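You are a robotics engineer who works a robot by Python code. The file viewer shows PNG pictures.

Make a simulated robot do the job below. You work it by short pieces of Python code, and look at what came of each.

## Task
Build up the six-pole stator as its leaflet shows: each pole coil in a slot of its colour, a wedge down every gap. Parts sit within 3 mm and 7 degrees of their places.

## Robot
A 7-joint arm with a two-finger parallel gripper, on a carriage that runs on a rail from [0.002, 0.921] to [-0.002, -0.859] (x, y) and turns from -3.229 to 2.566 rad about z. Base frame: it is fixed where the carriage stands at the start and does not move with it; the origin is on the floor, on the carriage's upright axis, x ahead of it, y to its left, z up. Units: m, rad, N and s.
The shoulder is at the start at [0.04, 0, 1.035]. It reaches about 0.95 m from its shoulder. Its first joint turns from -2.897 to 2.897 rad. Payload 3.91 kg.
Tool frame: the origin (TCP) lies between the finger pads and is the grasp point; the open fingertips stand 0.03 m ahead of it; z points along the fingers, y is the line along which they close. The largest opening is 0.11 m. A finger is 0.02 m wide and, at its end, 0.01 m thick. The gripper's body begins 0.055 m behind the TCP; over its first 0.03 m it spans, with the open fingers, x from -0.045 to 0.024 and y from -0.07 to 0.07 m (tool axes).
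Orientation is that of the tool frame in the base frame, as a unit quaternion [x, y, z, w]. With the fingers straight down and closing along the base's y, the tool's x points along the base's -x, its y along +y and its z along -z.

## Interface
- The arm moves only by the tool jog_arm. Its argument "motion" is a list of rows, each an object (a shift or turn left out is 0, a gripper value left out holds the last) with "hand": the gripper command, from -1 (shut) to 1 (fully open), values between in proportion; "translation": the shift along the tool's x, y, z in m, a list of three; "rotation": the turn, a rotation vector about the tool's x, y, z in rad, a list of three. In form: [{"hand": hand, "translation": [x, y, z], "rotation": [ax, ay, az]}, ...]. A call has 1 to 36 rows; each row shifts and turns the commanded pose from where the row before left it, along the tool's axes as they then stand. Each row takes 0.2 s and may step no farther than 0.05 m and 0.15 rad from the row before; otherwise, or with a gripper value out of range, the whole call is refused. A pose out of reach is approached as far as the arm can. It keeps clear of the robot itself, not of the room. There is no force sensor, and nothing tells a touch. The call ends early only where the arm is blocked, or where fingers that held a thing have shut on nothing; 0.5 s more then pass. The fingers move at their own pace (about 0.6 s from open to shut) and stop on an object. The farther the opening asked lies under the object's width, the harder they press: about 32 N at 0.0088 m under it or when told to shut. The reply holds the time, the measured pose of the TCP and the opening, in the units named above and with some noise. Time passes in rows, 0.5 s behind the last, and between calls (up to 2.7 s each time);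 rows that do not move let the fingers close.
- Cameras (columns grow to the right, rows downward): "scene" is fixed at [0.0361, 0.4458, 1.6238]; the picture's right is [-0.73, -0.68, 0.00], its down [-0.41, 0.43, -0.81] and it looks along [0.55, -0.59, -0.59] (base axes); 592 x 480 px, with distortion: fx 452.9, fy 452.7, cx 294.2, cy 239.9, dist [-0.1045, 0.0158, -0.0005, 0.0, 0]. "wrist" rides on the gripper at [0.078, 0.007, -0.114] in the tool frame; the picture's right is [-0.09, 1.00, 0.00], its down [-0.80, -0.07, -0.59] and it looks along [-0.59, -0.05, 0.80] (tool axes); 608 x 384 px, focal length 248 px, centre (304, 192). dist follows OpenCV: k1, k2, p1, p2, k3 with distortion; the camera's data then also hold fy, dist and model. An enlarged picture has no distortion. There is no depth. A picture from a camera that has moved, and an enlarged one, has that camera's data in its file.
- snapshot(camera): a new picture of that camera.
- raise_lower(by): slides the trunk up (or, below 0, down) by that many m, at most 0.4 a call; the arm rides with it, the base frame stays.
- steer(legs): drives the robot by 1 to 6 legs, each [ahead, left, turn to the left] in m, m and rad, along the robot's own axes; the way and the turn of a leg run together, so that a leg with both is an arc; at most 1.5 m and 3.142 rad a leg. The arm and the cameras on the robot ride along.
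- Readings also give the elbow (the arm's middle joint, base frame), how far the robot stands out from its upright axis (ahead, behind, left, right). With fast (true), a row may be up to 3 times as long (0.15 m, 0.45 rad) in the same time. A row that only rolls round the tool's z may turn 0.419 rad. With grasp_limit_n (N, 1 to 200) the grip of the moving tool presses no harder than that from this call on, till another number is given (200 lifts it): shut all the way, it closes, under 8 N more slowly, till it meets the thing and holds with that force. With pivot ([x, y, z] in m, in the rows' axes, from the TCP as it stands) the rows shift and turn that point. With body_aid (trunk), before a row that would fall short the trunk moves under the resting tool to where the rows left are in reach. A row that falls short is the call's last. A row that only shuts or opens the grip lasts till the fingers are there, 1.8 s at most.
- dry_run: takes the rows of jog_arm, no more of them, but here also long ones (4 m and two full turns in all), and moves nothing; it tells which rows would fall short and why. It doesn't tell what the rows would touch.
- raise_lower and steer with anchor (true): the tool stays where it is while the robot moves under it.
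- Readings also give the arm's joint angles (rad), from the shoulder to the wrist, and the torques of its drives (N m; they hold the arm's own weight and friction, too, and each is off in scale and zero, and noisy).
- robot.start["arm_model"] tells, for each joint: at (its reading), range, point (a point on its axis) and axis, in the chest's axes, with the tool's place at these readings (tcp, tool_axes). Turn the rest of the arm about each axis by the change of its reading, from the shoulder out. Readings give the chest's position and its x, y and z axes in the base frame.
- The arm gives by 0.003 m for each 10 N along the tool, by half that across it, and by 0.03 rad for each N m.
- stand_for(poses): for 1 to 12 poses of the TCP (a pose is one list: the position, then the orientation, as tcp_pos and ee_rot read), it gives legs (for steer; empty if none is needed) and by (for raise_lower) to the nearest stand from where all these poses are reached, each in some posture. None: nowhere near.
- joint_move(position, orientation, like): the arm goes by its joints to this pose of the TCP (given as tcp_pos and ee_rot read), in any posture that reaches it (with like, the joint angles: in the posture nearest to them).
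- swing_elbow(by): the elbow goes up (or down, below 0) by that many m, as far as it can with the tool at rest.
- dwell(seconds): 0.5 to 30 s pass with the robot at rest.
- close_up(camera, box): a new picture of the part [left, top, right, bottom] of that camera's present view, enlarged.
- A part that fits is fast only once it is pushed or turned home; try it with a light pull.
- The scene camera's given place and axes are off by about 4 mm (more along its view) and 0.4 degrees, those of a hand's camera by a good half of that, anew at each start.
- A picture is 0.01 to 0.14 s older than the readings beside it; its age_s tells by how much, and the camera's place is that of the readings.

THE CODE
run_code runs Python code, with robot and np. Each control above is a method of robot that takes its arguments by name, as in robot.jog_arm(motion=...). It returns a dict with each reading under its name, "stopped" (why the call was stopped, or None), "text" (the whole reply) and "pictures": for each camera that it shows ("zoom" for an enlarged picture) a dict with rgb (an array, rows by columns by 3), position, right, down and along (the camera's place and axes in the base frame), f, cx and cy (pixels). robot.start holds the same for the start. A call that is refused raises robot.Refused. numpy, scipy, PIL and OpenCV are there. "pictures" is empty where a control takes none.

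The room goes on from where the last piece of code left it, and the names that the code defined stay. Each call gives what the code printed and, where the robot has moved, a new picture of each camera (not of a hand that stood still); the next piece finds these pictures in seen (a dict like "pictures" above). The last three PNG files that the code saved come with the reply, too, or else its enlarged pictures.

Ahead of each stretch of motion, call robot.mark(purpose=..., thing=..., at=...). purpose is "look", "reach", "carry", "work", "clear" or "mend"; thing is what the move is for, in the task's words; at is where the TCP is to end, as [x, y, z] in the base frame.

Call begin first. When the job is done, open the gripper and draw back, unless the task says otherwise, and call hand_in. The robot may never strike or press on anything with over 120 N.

Request:
begin()

```text
The code runs in /workdir/runs/start0.
clock: 0.0
tcp_pos: [0.2353, -0.3792, 1.1353]
ee_rot: [0.0, 1.0, 0.0, 0.0]
opening: 0.11
joint angles: [0.855, 0.089, -0.255, 1.784, 0.024, 1.271, -1.115]
joint torques: [-0.21, -10.65, -0.12, -8.02, -0.1, -0.02, -0.13]
elbow: [0.0781, -0.0621, 1.4073]
trunk travel left (down, up): [-0.48, 0.11]
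robot x, y, heading: [0.0019, -0.0021, -0.001]
stands out: [0.288, 0.209, 1.131, 1.069]
chest position: [-0.0007, -0.0008, 1.0346]
chest axes: [[1.0, 0.0, 0.0], [0.0, 1.0, 0.0], [0.0, 0.0, 1.0]]
at 0 s; pictures: scene, wrist
```

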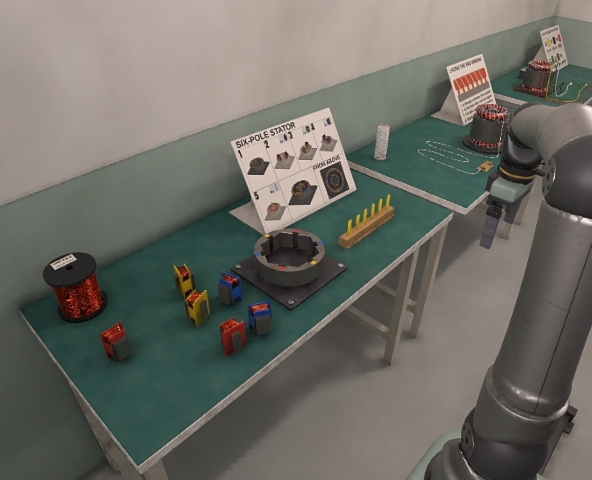

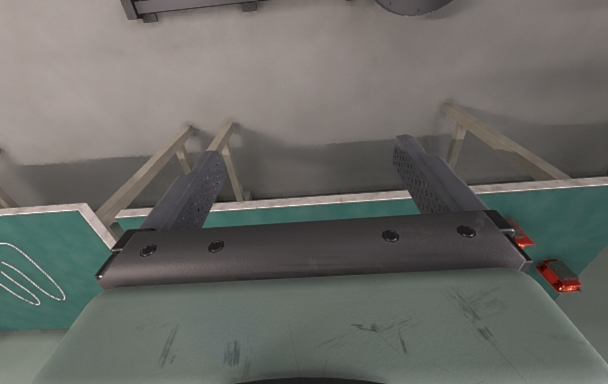

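```python
from PIL import Image
import json
def save(p,name): Image.fromarray(p['rgb']).save(name)
print({k:v for k,v in robot.start.items() if k not in('pictures',)})
for k,p in robot.start['pictures'].items(): print(k,{a:b for a,b in p.items() if a!='rgb'})
r=robot.close_up(camera='scene',box=[225,100,365,240]); print(r['text']); p=r['pictures']['zoom']; print(p['rgb'].shape,{a:b for a,b in p.items() if a!='rgb'}); save(p,'a.png')
r=robot.close_up(camera='scene',box=[225,210,355,315]); save(r['pictures']['zoom'],'b.png')
r=robot.close_up(camera='scene',box=[160,250,290,365]); save(r['pictures']['zoom'],'c.png')
```

```text
{'stopped': None, 'text': 'clock: 0.0\ntcp_pos: [0.2353, -0.3792, 1.1353]\nee_rot: [0.0, 1.0, 0.0, 0.0]\nopening: 0.11\njoint angles: [0.855, 0.089, -0.255, 1.784, 0.024, 1.271, -1.115]\njoint torques: [-0.21, -10.65, -0.12, -8.02, -0.1, -0.02, -0.13]\nelbow: [0.0781, -0.0621, 1.4073]\ntrunk travel left (down, up): [-0.48, 0.11]\nrobot x, y, heading: [0.0019, -0.0021, -0.001]\nstands out: [0.288, 0.209, 1.131, 1.069]\nchest position: [-0.0007, -0.0008, 1.0346]\nchest axes: [[1.0, 0.0, 0.0], [0.0, 1.0, 0.0], [0.0, 0.0, 1.0]]', 'clock': 0.0, 'tcp_pos': [0.2353, -0.3792, 1.1353], 'ee_rot': [0.0, 1.0, 0.0, 0.0], 'opening': 0.11, 'joint angles': [0.855, 0.089, -0.255, 1.784, 0.024, 1.271, -1.115], 'joint torques': [-0.21, -10.65, -0.12, -8.02, -0.1, -0.02, -0.13], 'elbow': [0.0781, -0.0621, 1.4073], 'trunk travel left (down, up)': [-0.48, 0.11], 'robot x, y, heading': [0.0019, -0.0021, -0.001], 'stands out': [0.288, 0.209, 1.131, 1.069], 'chest position': [-0.0007, -0.0008, 1.0346], 'chest axes': [[1.0, 0.0, 0.0], [0.0, 1.0, 0.0], [0.0, 0.0, 1.0]], 'arm_model': {'at': [0.85469, 0.08936, -0.25499, 1.78442, 0.02356, 1.27077, -1.11579], 'range': [[-2.86234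, 2.86234], [-1.46608, 2.05949], [-2.56563, 2.56563], [0.03491, 2.56563], [-2.86234, 2.86234], [-2.00713, 2.00713], [-3.00197, 3.00197]], 'point': [[0.04, 0.0, -0.16], [0.04, 0.0, 0.0], [0.0467, -0.0077, 0.1135], [0.079, -0.0593, 0.3752], [0.1331, -0.1678, 0.3773], [0.2358, -0.3779, 0.3049], [0.2358, -0.3779, 0.2349]], 'axis': [[0.0, 0.0, -1.0], [0.7544, 0.6564, 0.0], [0.0586, -0.0673, 0.996], [0.895, 0.4456, -0.0225], [0.4198, -0.8581, -0.2956], [0.8983, 0.4394, 0.0], [-0.0001, 0.0001, -1.0]], 'slides': [False, False, False, False, False, False, False], 'tcp': [0.2358, -0.3779, 0.0999], 'tool_axes': [[-1.0, 0.0, 0.0001], [0.0, 1.0, 0.0001], [-0.0001, 0.0001, -1.0]]}}
scene {'position': array([0.0361, 0.4458, 1.6238]), 'right': array([-0.7286, -0.6849,  0.    ]), 'down': array([-0.4052,  0.4311, -0.8062]), 'along': array([ 0.5522, -0.5874, -0.5917]), 'f': 452.9, 'cx': 294.2, 'cy': 239.9, 'fy': 452.7, 'dist': array([-0.1045,  0.0158, -0.0005,  0.    ,  0.    ]), 'model': 'radial', 'age_s': 0.085}
wrist {'position': array([ 0.159 , -0.3698,  1.2499]), 'right': array([ 0.0875,  0.9961, -0.001 ]), 'down': array([ 0.8011, -0.0697,  0.5944]), 'along': array([ 0.5921, -0.0528, -0.8041]), 'f': 248.0, 'cx': 304.0, 'cy': 192.0, 'age_s': 0.093}
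3.40 times; it has an f, cx and cy of its own
(483, 592, 3) {'position': array([0.0361, 0.4458, 1.6238]), 'right': array([-0.7286, -0.6849,  0.    ]), 'down': array([-0.4052,  0.4311, -0.8062]), 'along': array([ 0.5522, -0.5874, -0.5917]), 'f': 1541.8, 'cx': 293.1, 'cy': 482.2, 'age_s': 0.085}
at 0 s; pictures: a.png, b.png, c.png
```

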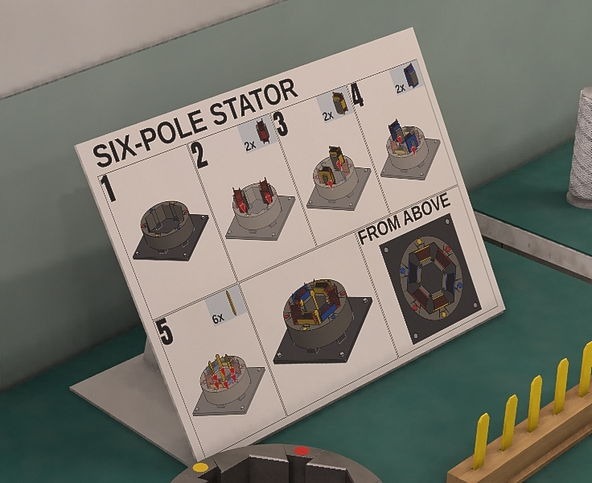

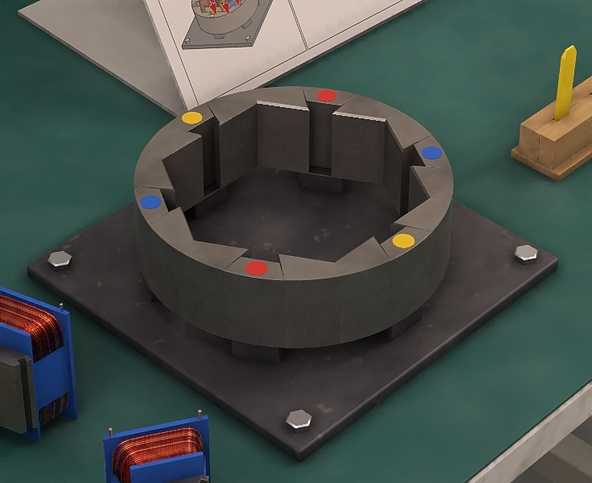

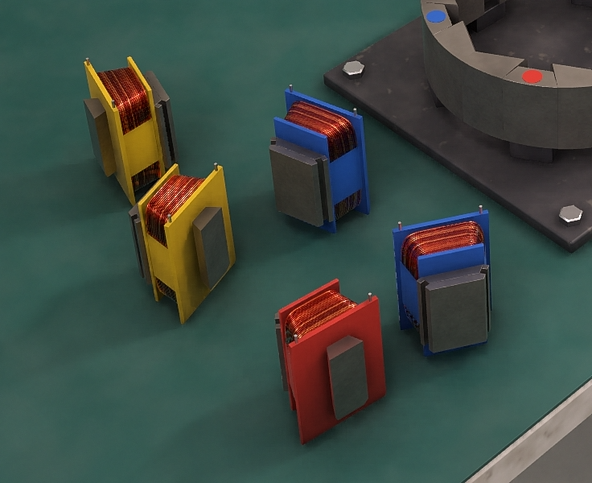

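```python
Z={}
def zoom(name,box,cam='scene',up=2):
    r=robot.close_up(camera=cam,box=box); p=r['pictures']['zoom']; Z[name]=p
    im=Image.fromarray(p['rgb'])
    if up!=1: im=im.resize((im.width*up,im.height*up),Image.LANCZOS)
    im.save(name+'.png'); print(name,r['text'],p['rgb'].shape); return p
zoom('l1',[315,155,355,205]); zoom('l2',[283,172,323,212]); zoom('l3',[250,180,295,230])
```

```text
l1 9.58 times; it has an f, cx and cy of its own (483, 592, 3)
l2 12.01 times; it has an f, cx and cy of its own (483, 592, 3)
l3 9.61 times; it has an f, cx and cy of its own (483, 592, 3)
at 0 s; pictures: l1.png, l2.png, l3.png
```

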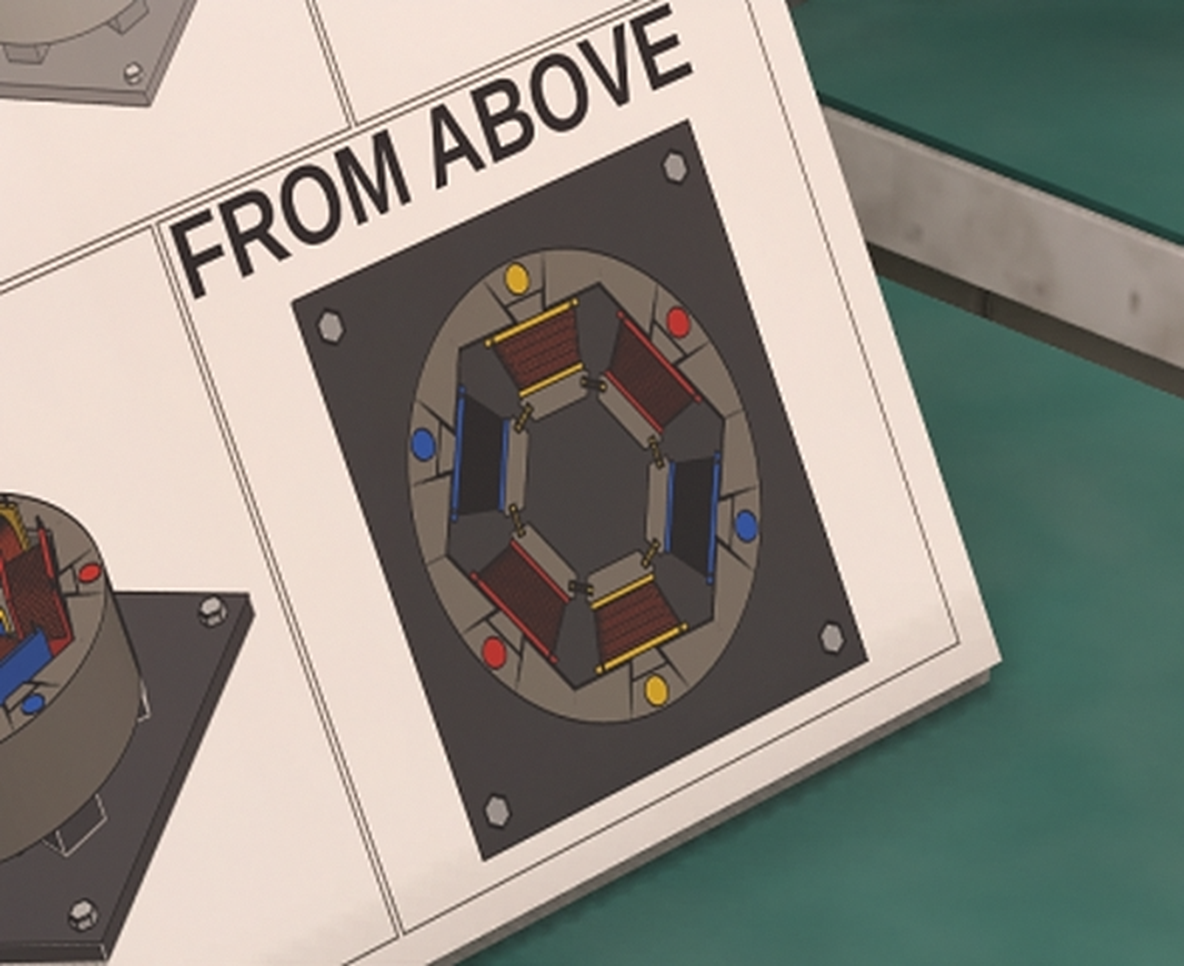

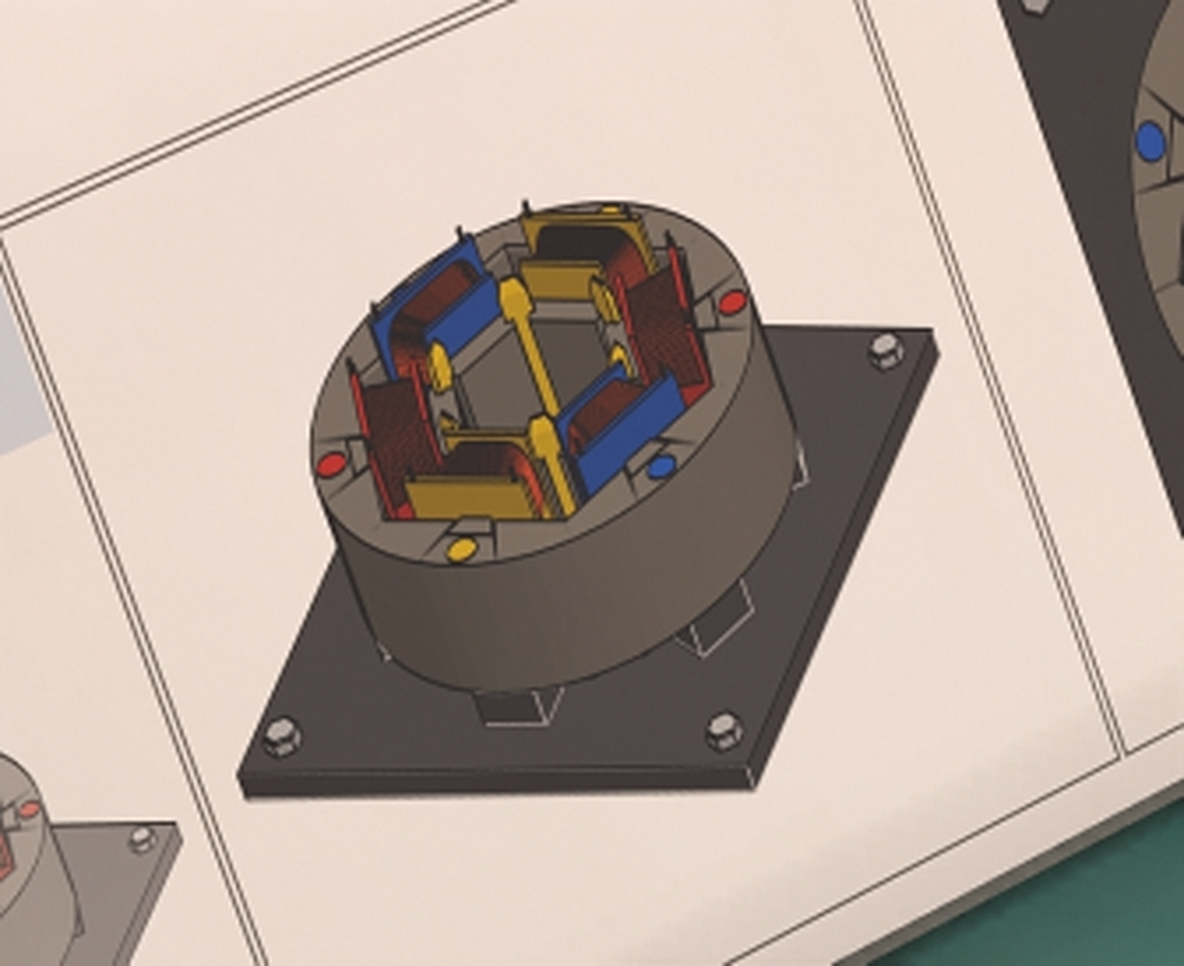

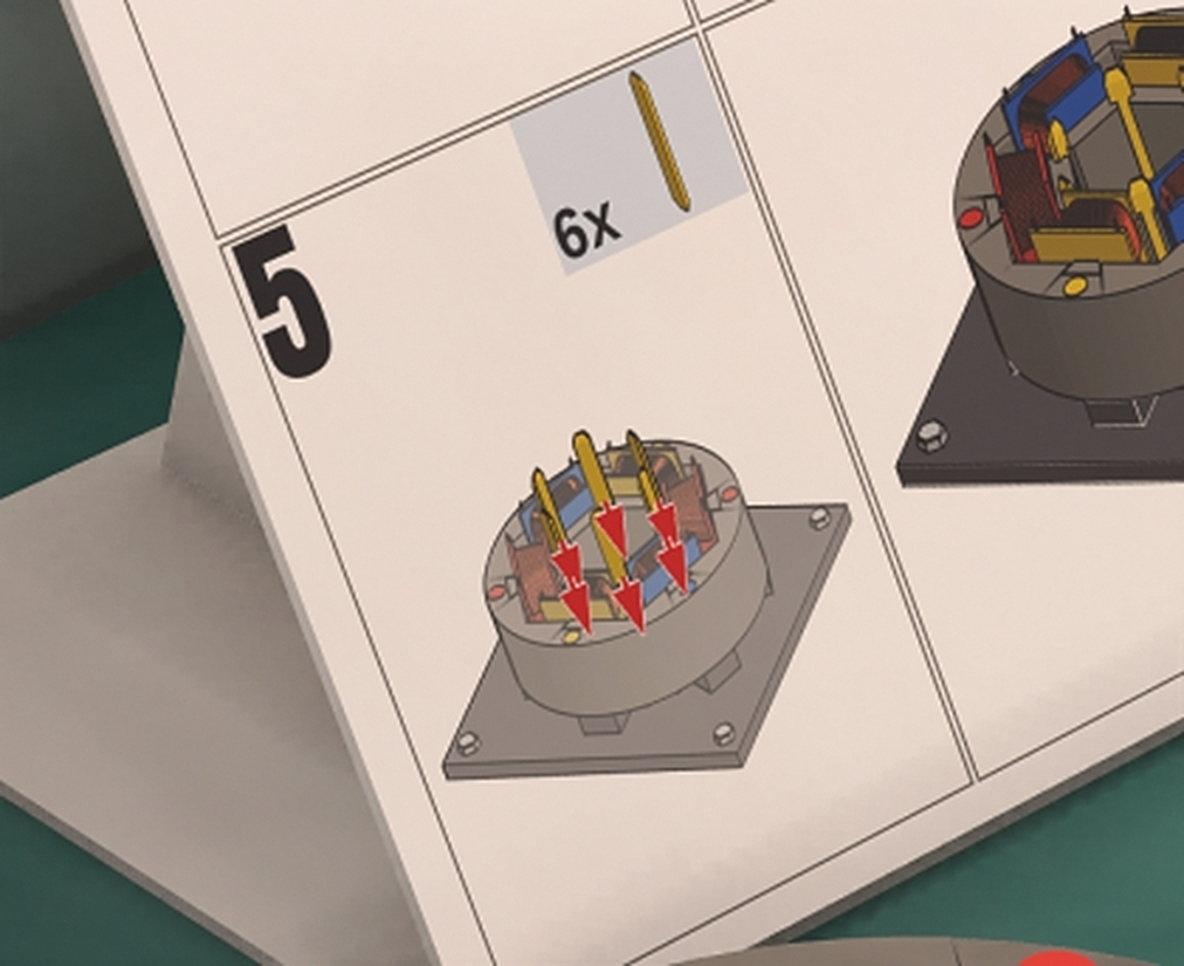

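```python
zoom('l4',[260,125,305,175]); zoom('l5',[288,118,335,168]); zoom('l6',[308,110,348,160])
```

```text
l4 9.51 times; it has an f, cx and cy of its own (483, 592, 3)
l5 9.49 times; it has an f, cx and cy of its own (483, 592, 3)
l6 9.46 times; it has an f, cx and cy of its own (483, 592, 3)
at 0 s; pictures: l4.png, l5.png, l6.png
```

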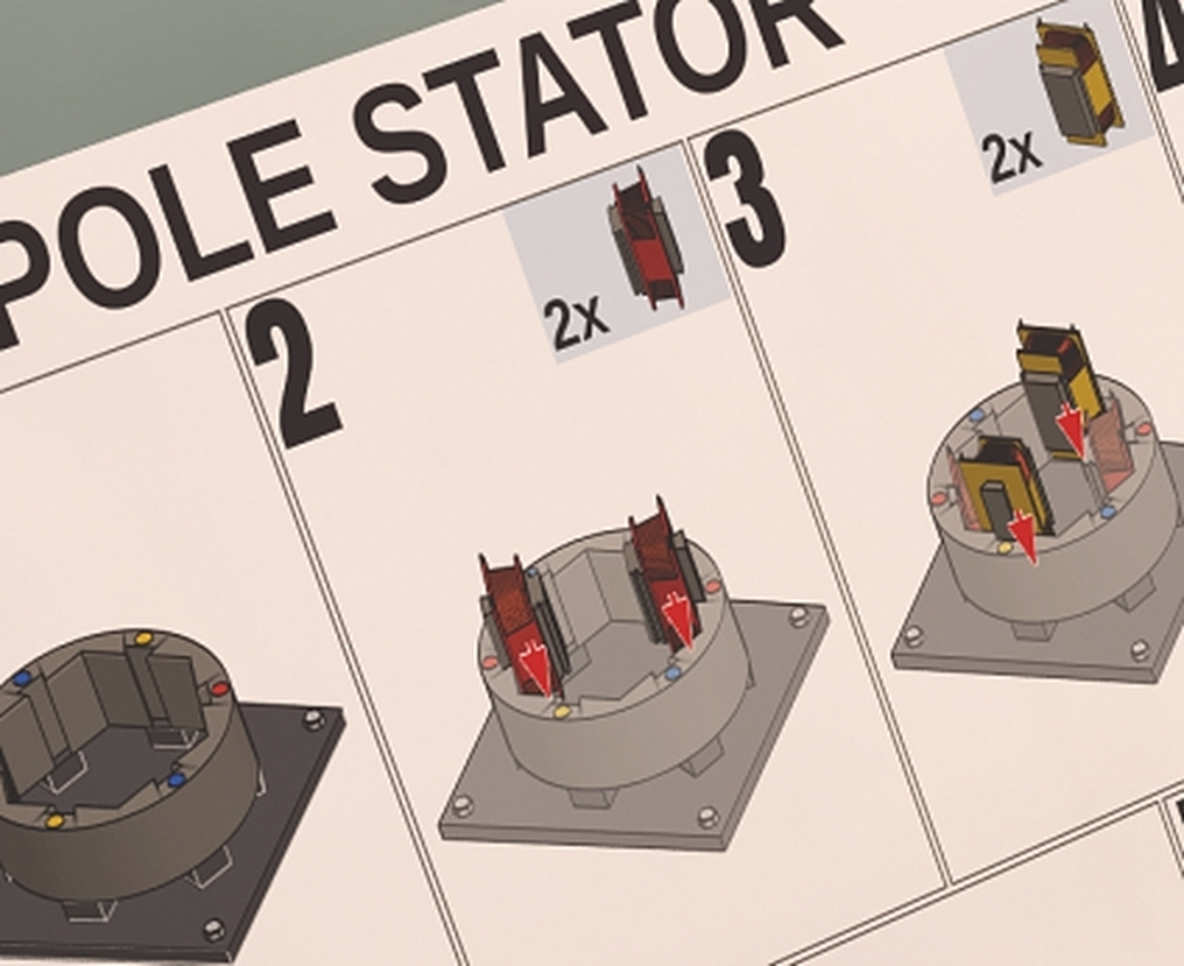

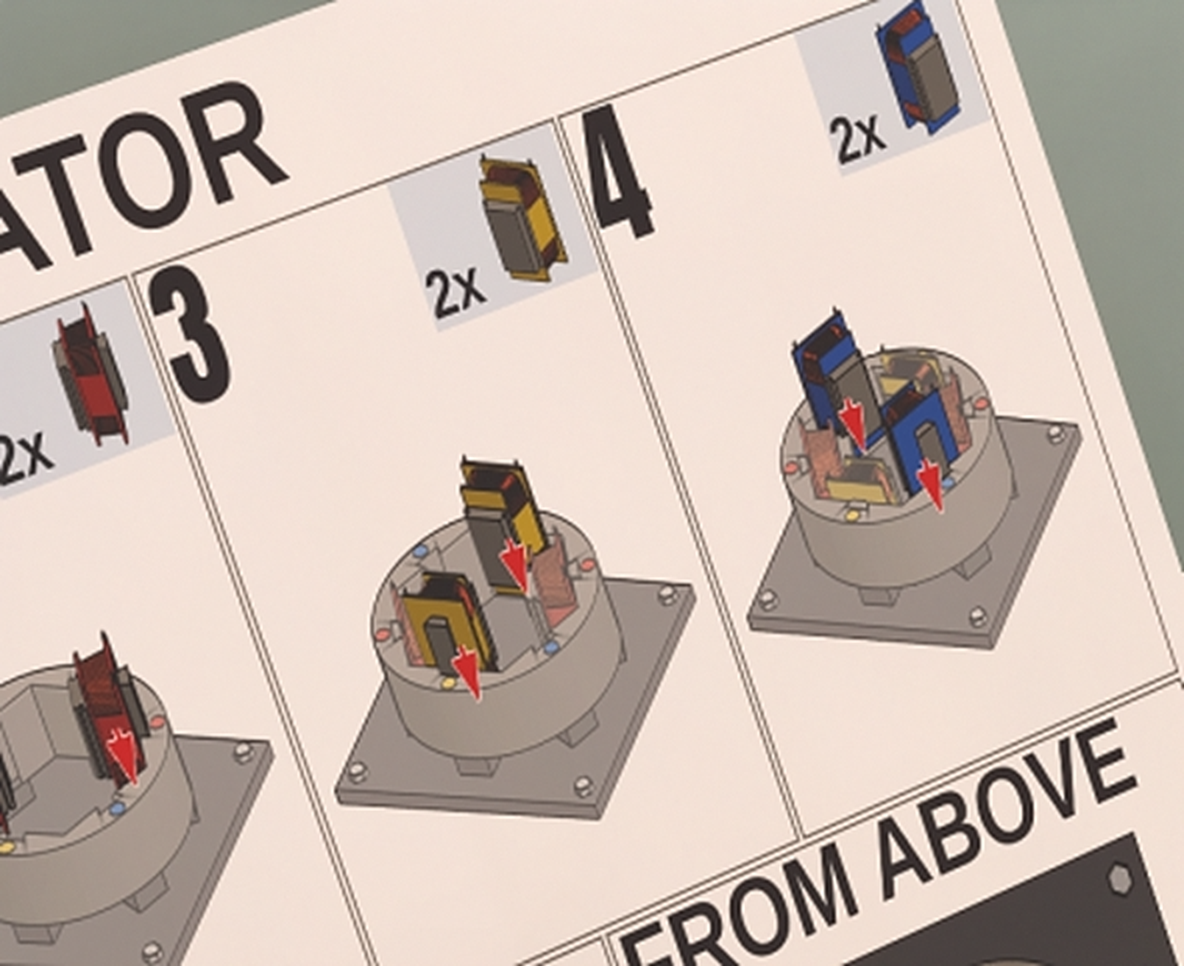

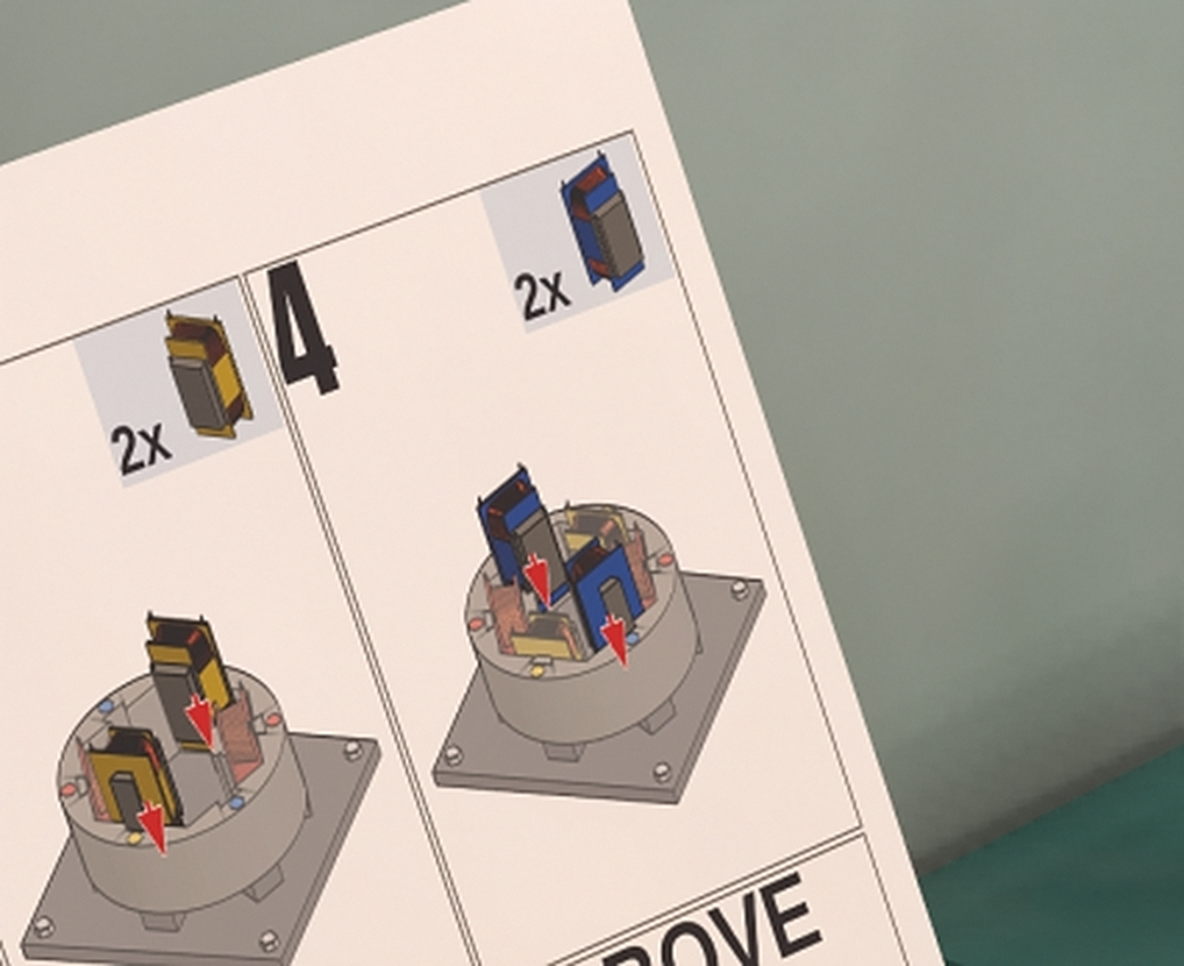

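```python
zoom('ring',[250,222,330,290]); zoom('rack',[330,188,405,252]); zoom('red1',[90,315,145,368])
```

```text
ring 7.09 times; it has an f, cx and cy of its own (483, 592, 3)
rack 7.48 times; it has an f, cx and cy of its own (483, 592, 3)
red1 8.63 times; it has an f, cx and cy of its own (483, 592, 3)
at 0 s; pictures: ring.png, rack.png, red1.png
```

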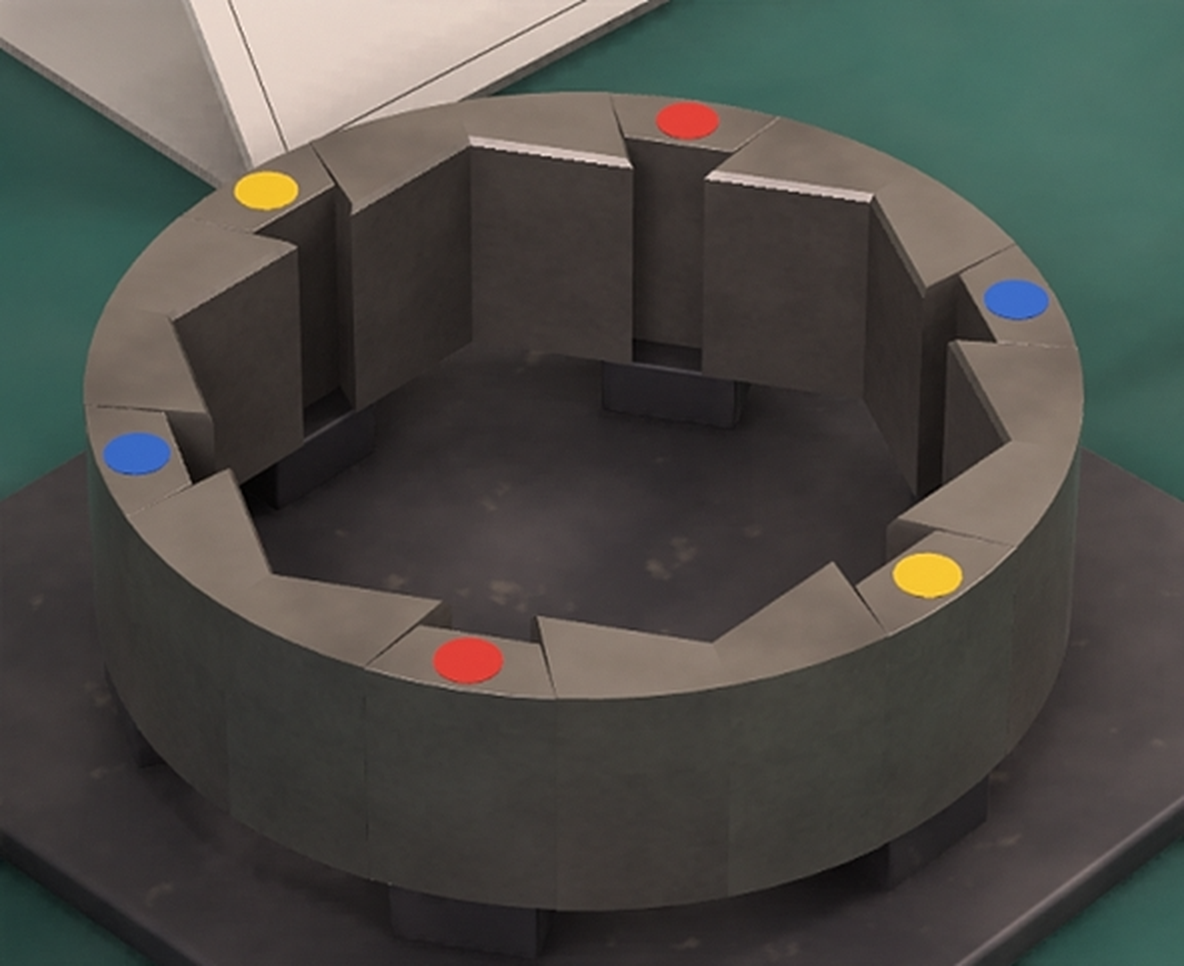

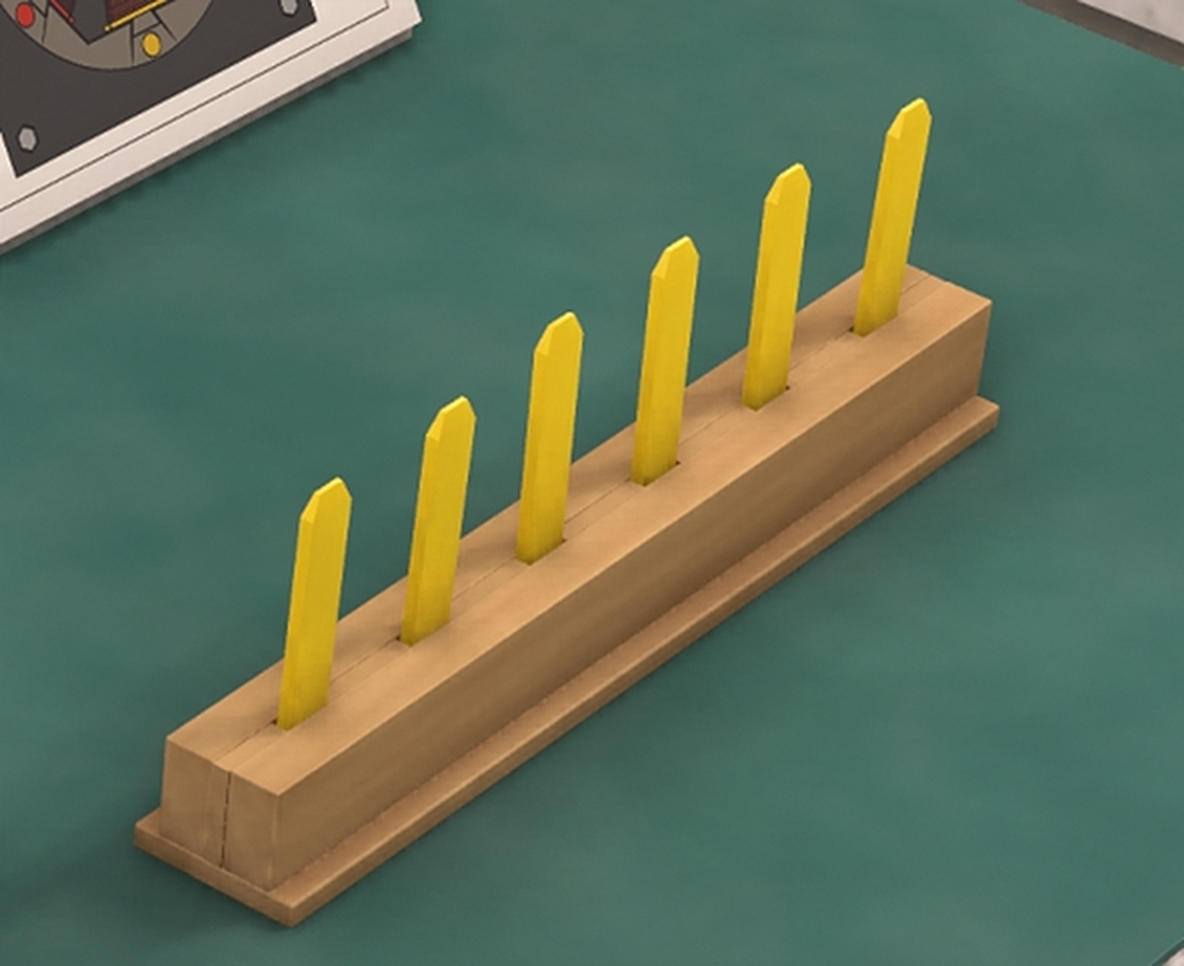

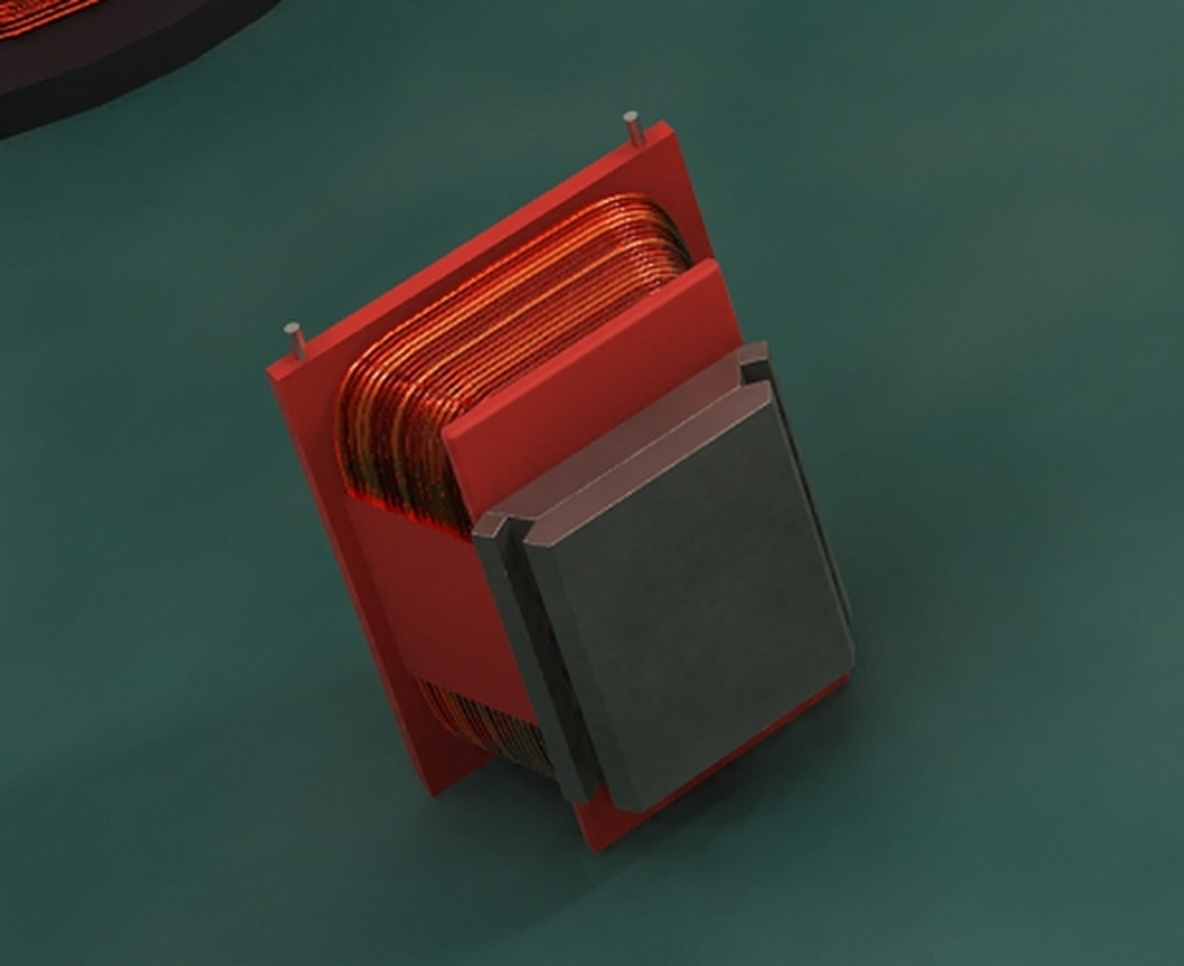

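```python
zoom('c1',[168,258,222,330]); zoom('c2',[210,265,260,315]); zoom('c3',[212,298,280,360])
```

```text
c1 6.60 times; it has an f, cx and cy of its own (483, 592, 3)
c2 9.54 times; it has an f, cx and cy of its own (483, 592, 3)
c3 7.63 times; it has an f, cx and cy of its own (483, 592, 3)
at 0 s; pictures: c1.png, c2.png, c3.png
```

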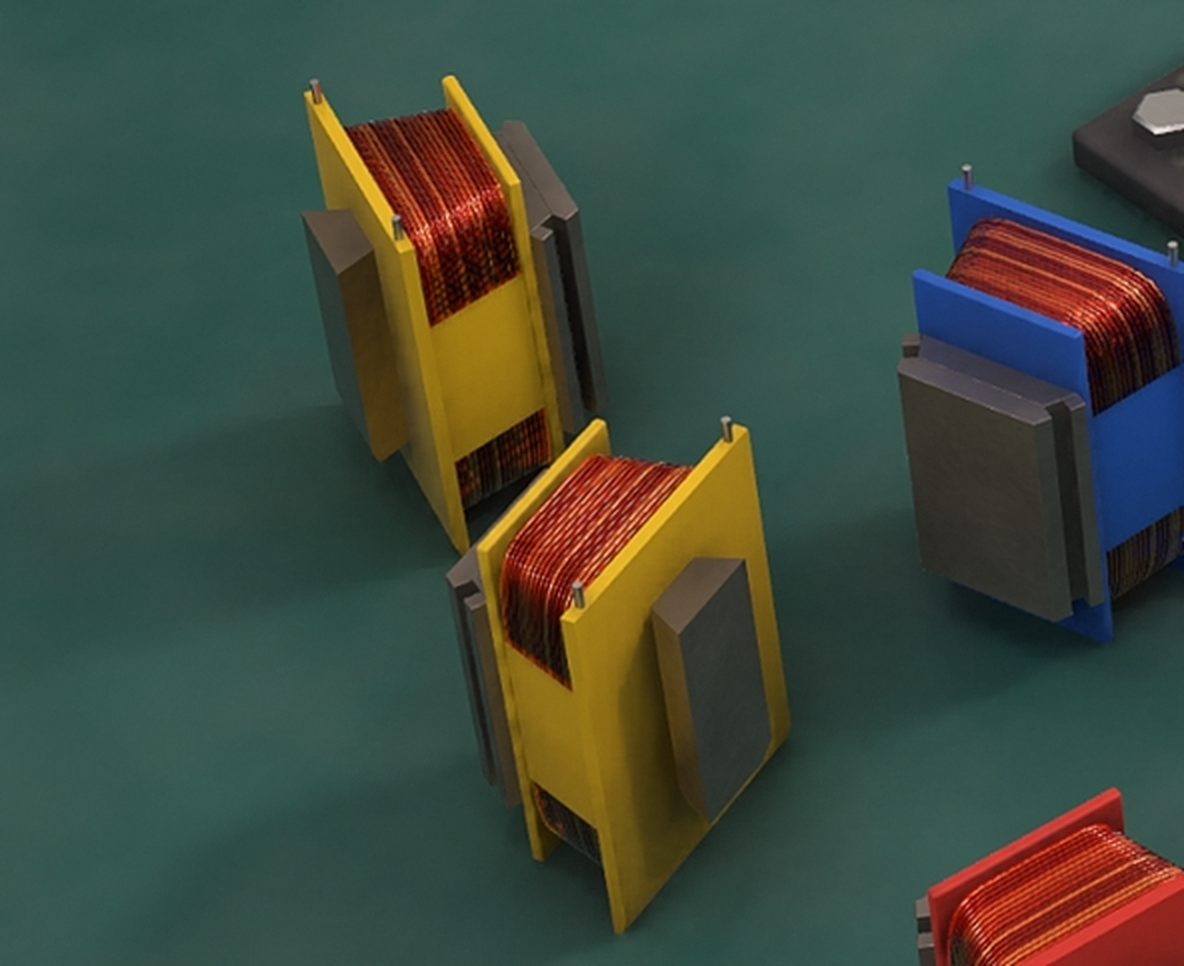

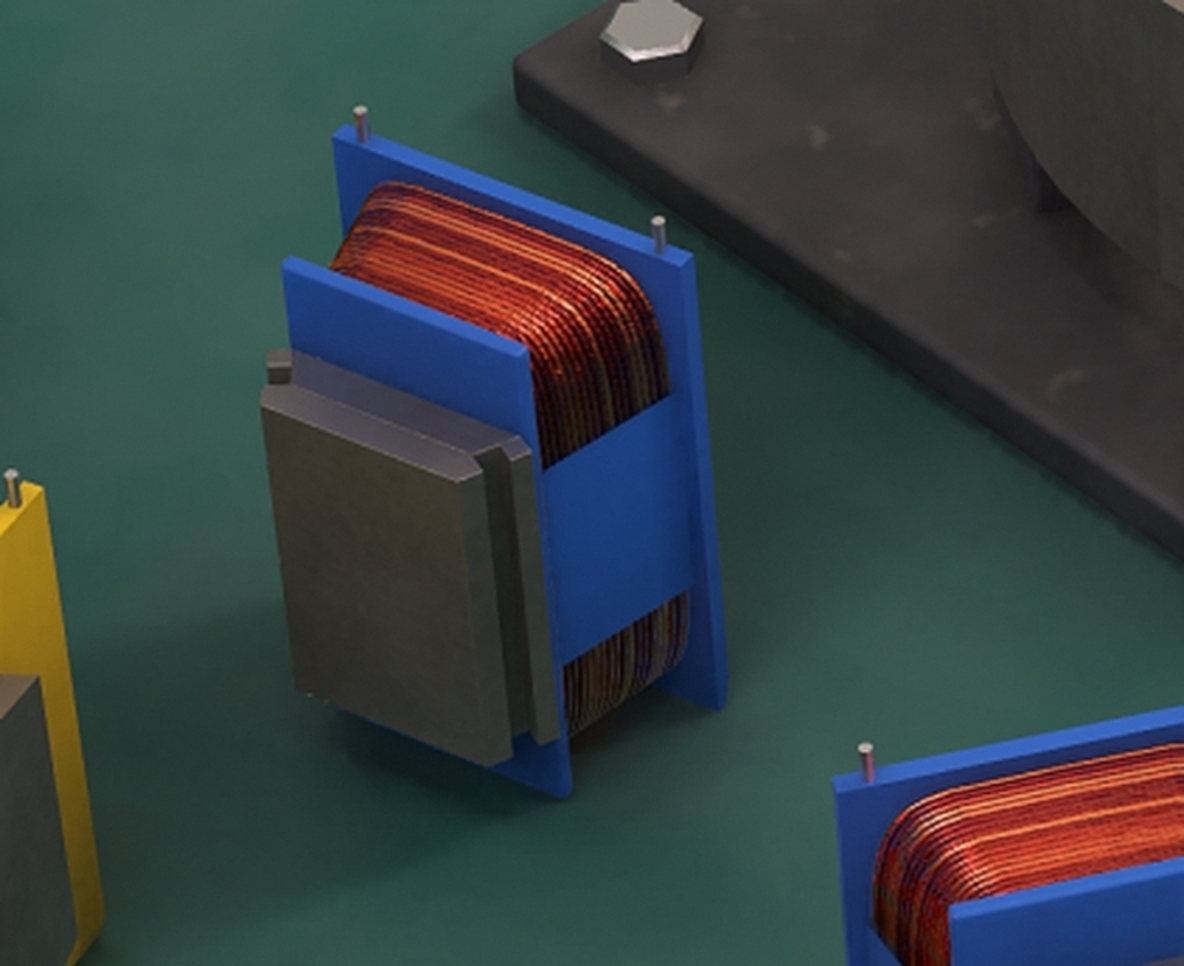

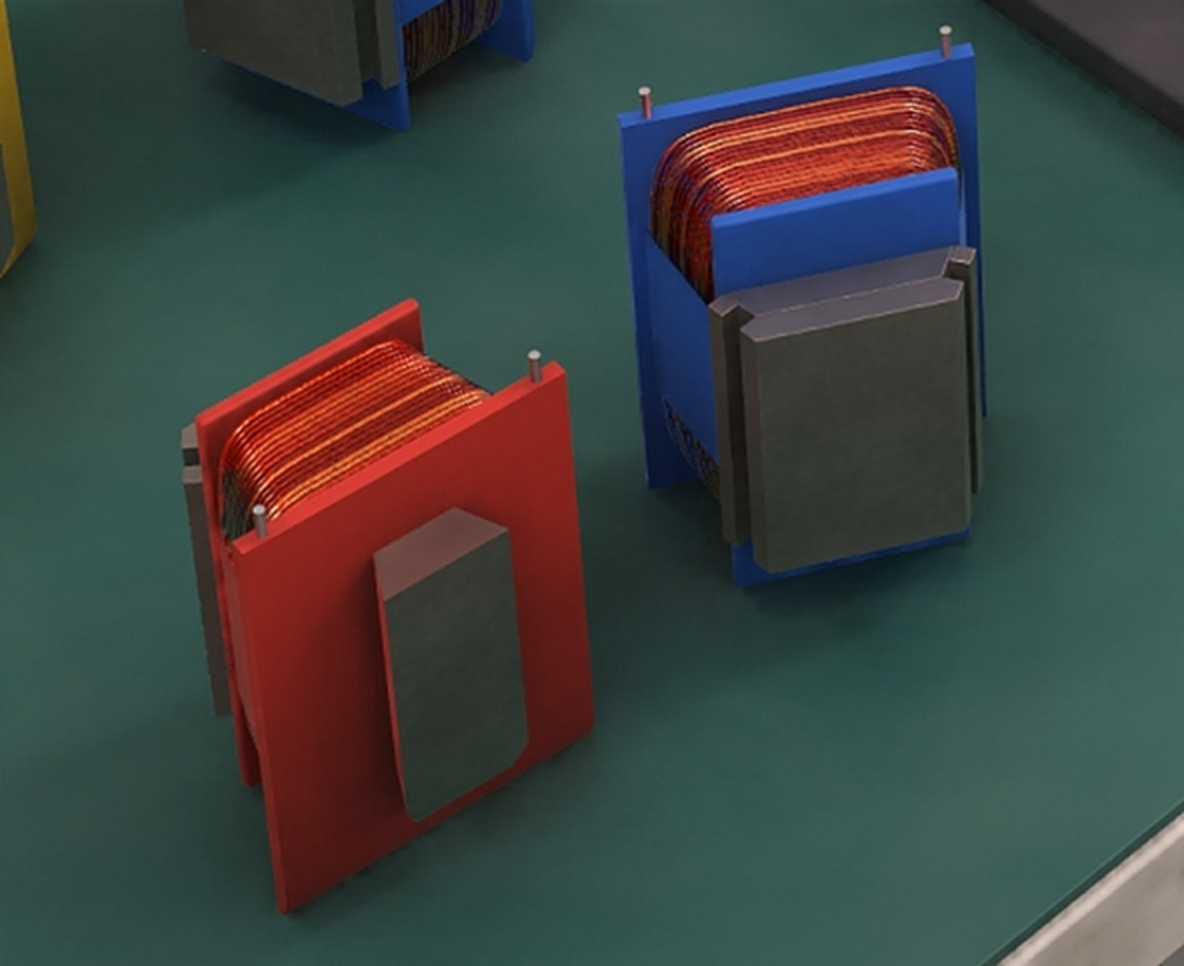

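```python
zoom('w0a',[490,200,600,310],cam='wrist'); zoom('w0b',[60,180,170,260],cam='wrist'); zoom('tc',[420,185,490,240])
```

```text
w0a 3.49 times; it has an f, cx and cy of its own (384, 608, 3)
w0b 4.80 times; it has an f, cx and cy of its own (384, 608, 3)
tc 8.09 times; it has an f, cx and cy of its own (483, 592, 3)
at 0 s; pictures: w0a.png, w0b.png, tc.png
```

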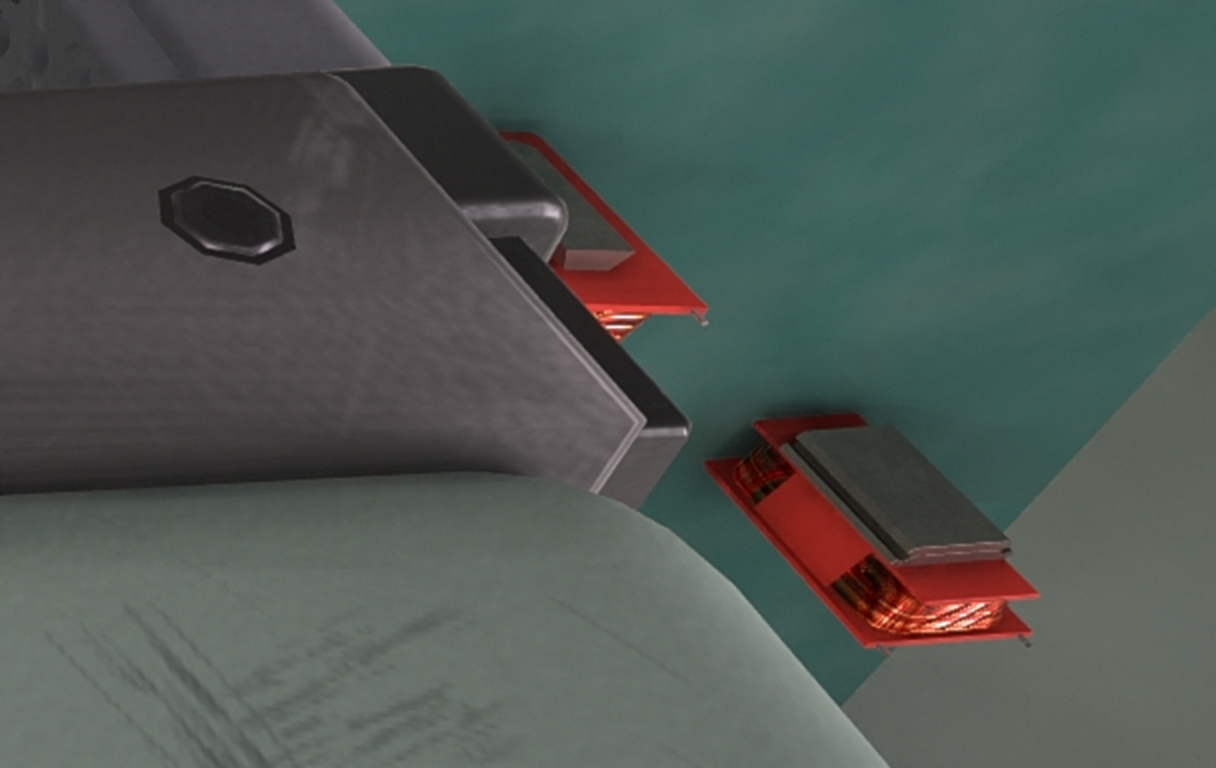

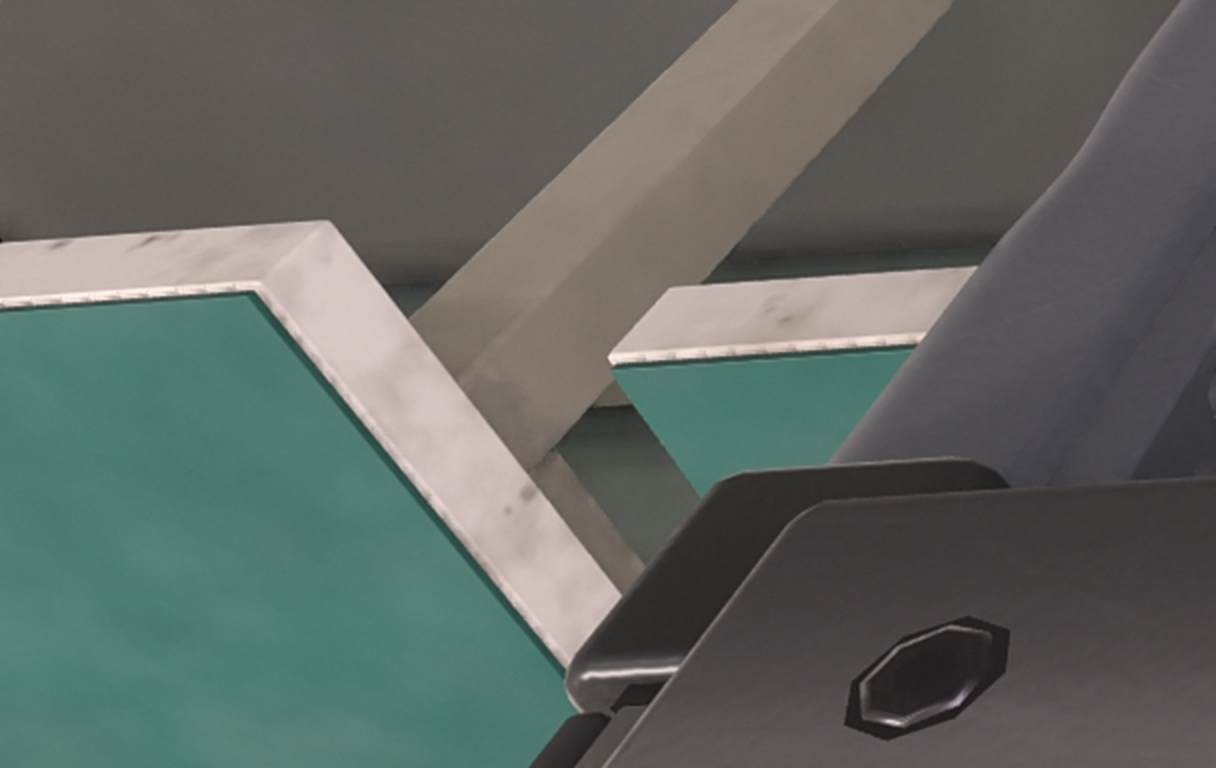

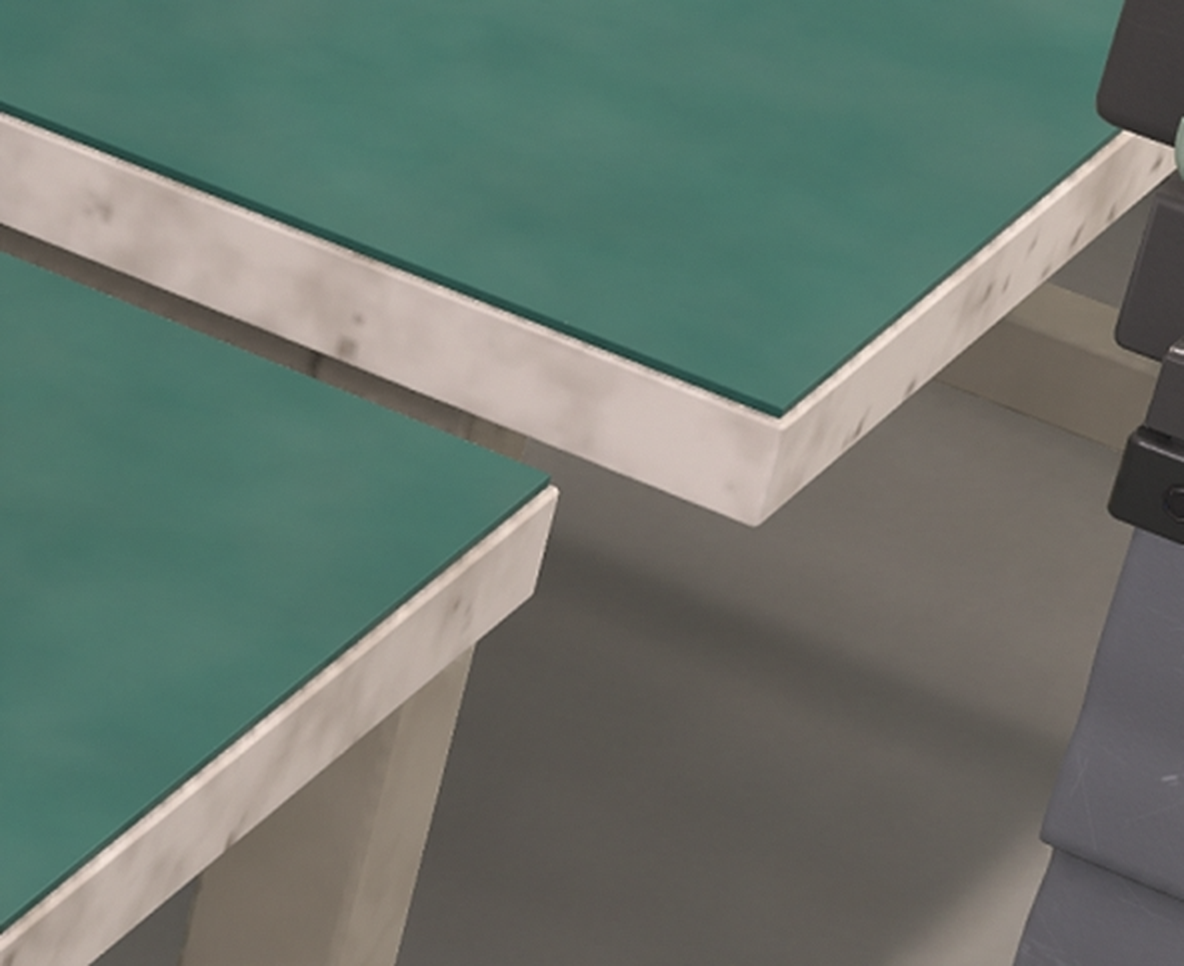

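```python
np.set_printoptions(precision=4,suppress=True,linewidth=160)
def ray(p,u,v,s=2):
    d=p['along']+p['right']*(u/s-p['cx'])/p['f']+p['down']*(v/s-p['cy'])/p['f']
    return np.array(p['position']),d/np.linalg.norm(d)
def tri(*obs):
    A=np.zeros((3,3));b=np.zeros(3);rs=[]
    for n,u,v in obs:
        o,d=ray(Z[n],u,v);M=np.eye(3)-np.outer(d,d);A+=M;b+=M@o;rs.append((o,M))
    x=np.linalg.solve(A,b);return x,[round(float(np.linalg.norm(M@(x-o))),4) for o,M in rs]
def onz(n,u,v,z):
    o,d=ray(Z[n],u,v);return o+d*(z-o[2])/d[2]
print('corner',tri(('tc',548,478),('w0b',613,369)))
print('red1 pinL',tri(('red1',292,328),('w0a',1029,645)))
print('red1 pinR',tri(('red1',631,117),('w0a',890,652)))
print('red1 botL',tri(('red1',597,851),('w0a',858,414)))
print('red1 botR',tri(('red1',851,682),('w0a',754,421)))
print('red2 pinL',tri(('c3',259,511),('w0a',705,323)))
print('red2 botL',tri(('c3',288,913),('w0a',535,133)))
```

```text
corner (array([ 0.5232, -0.8586,  0.8034]), [0.0037, 0.0037])
red1 pinL (array([0.7778, 0.2602, 0.9053]), [0.0, 0.0])
red1 pinR (array([0.7794, 0.2146, 0.905 ]), [0.0003, 0.0003])
red1 botL (array([0.7536, 0.2547, 0.8235]), [0.0004, 0.0004])
red1 botR (array([0.7556, 0.2184, 0.8224]), [0.0006, 0.0006])
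red2 pinL (array([0.5932, 0.0702, 0.9038]), [0.0006, 0.0006])
red2 botL (array([0.5933, 0.0744, 0.8221]), [0.0004, 0.0004])
at 0 s; pictures: none, as the robot has not moved
```

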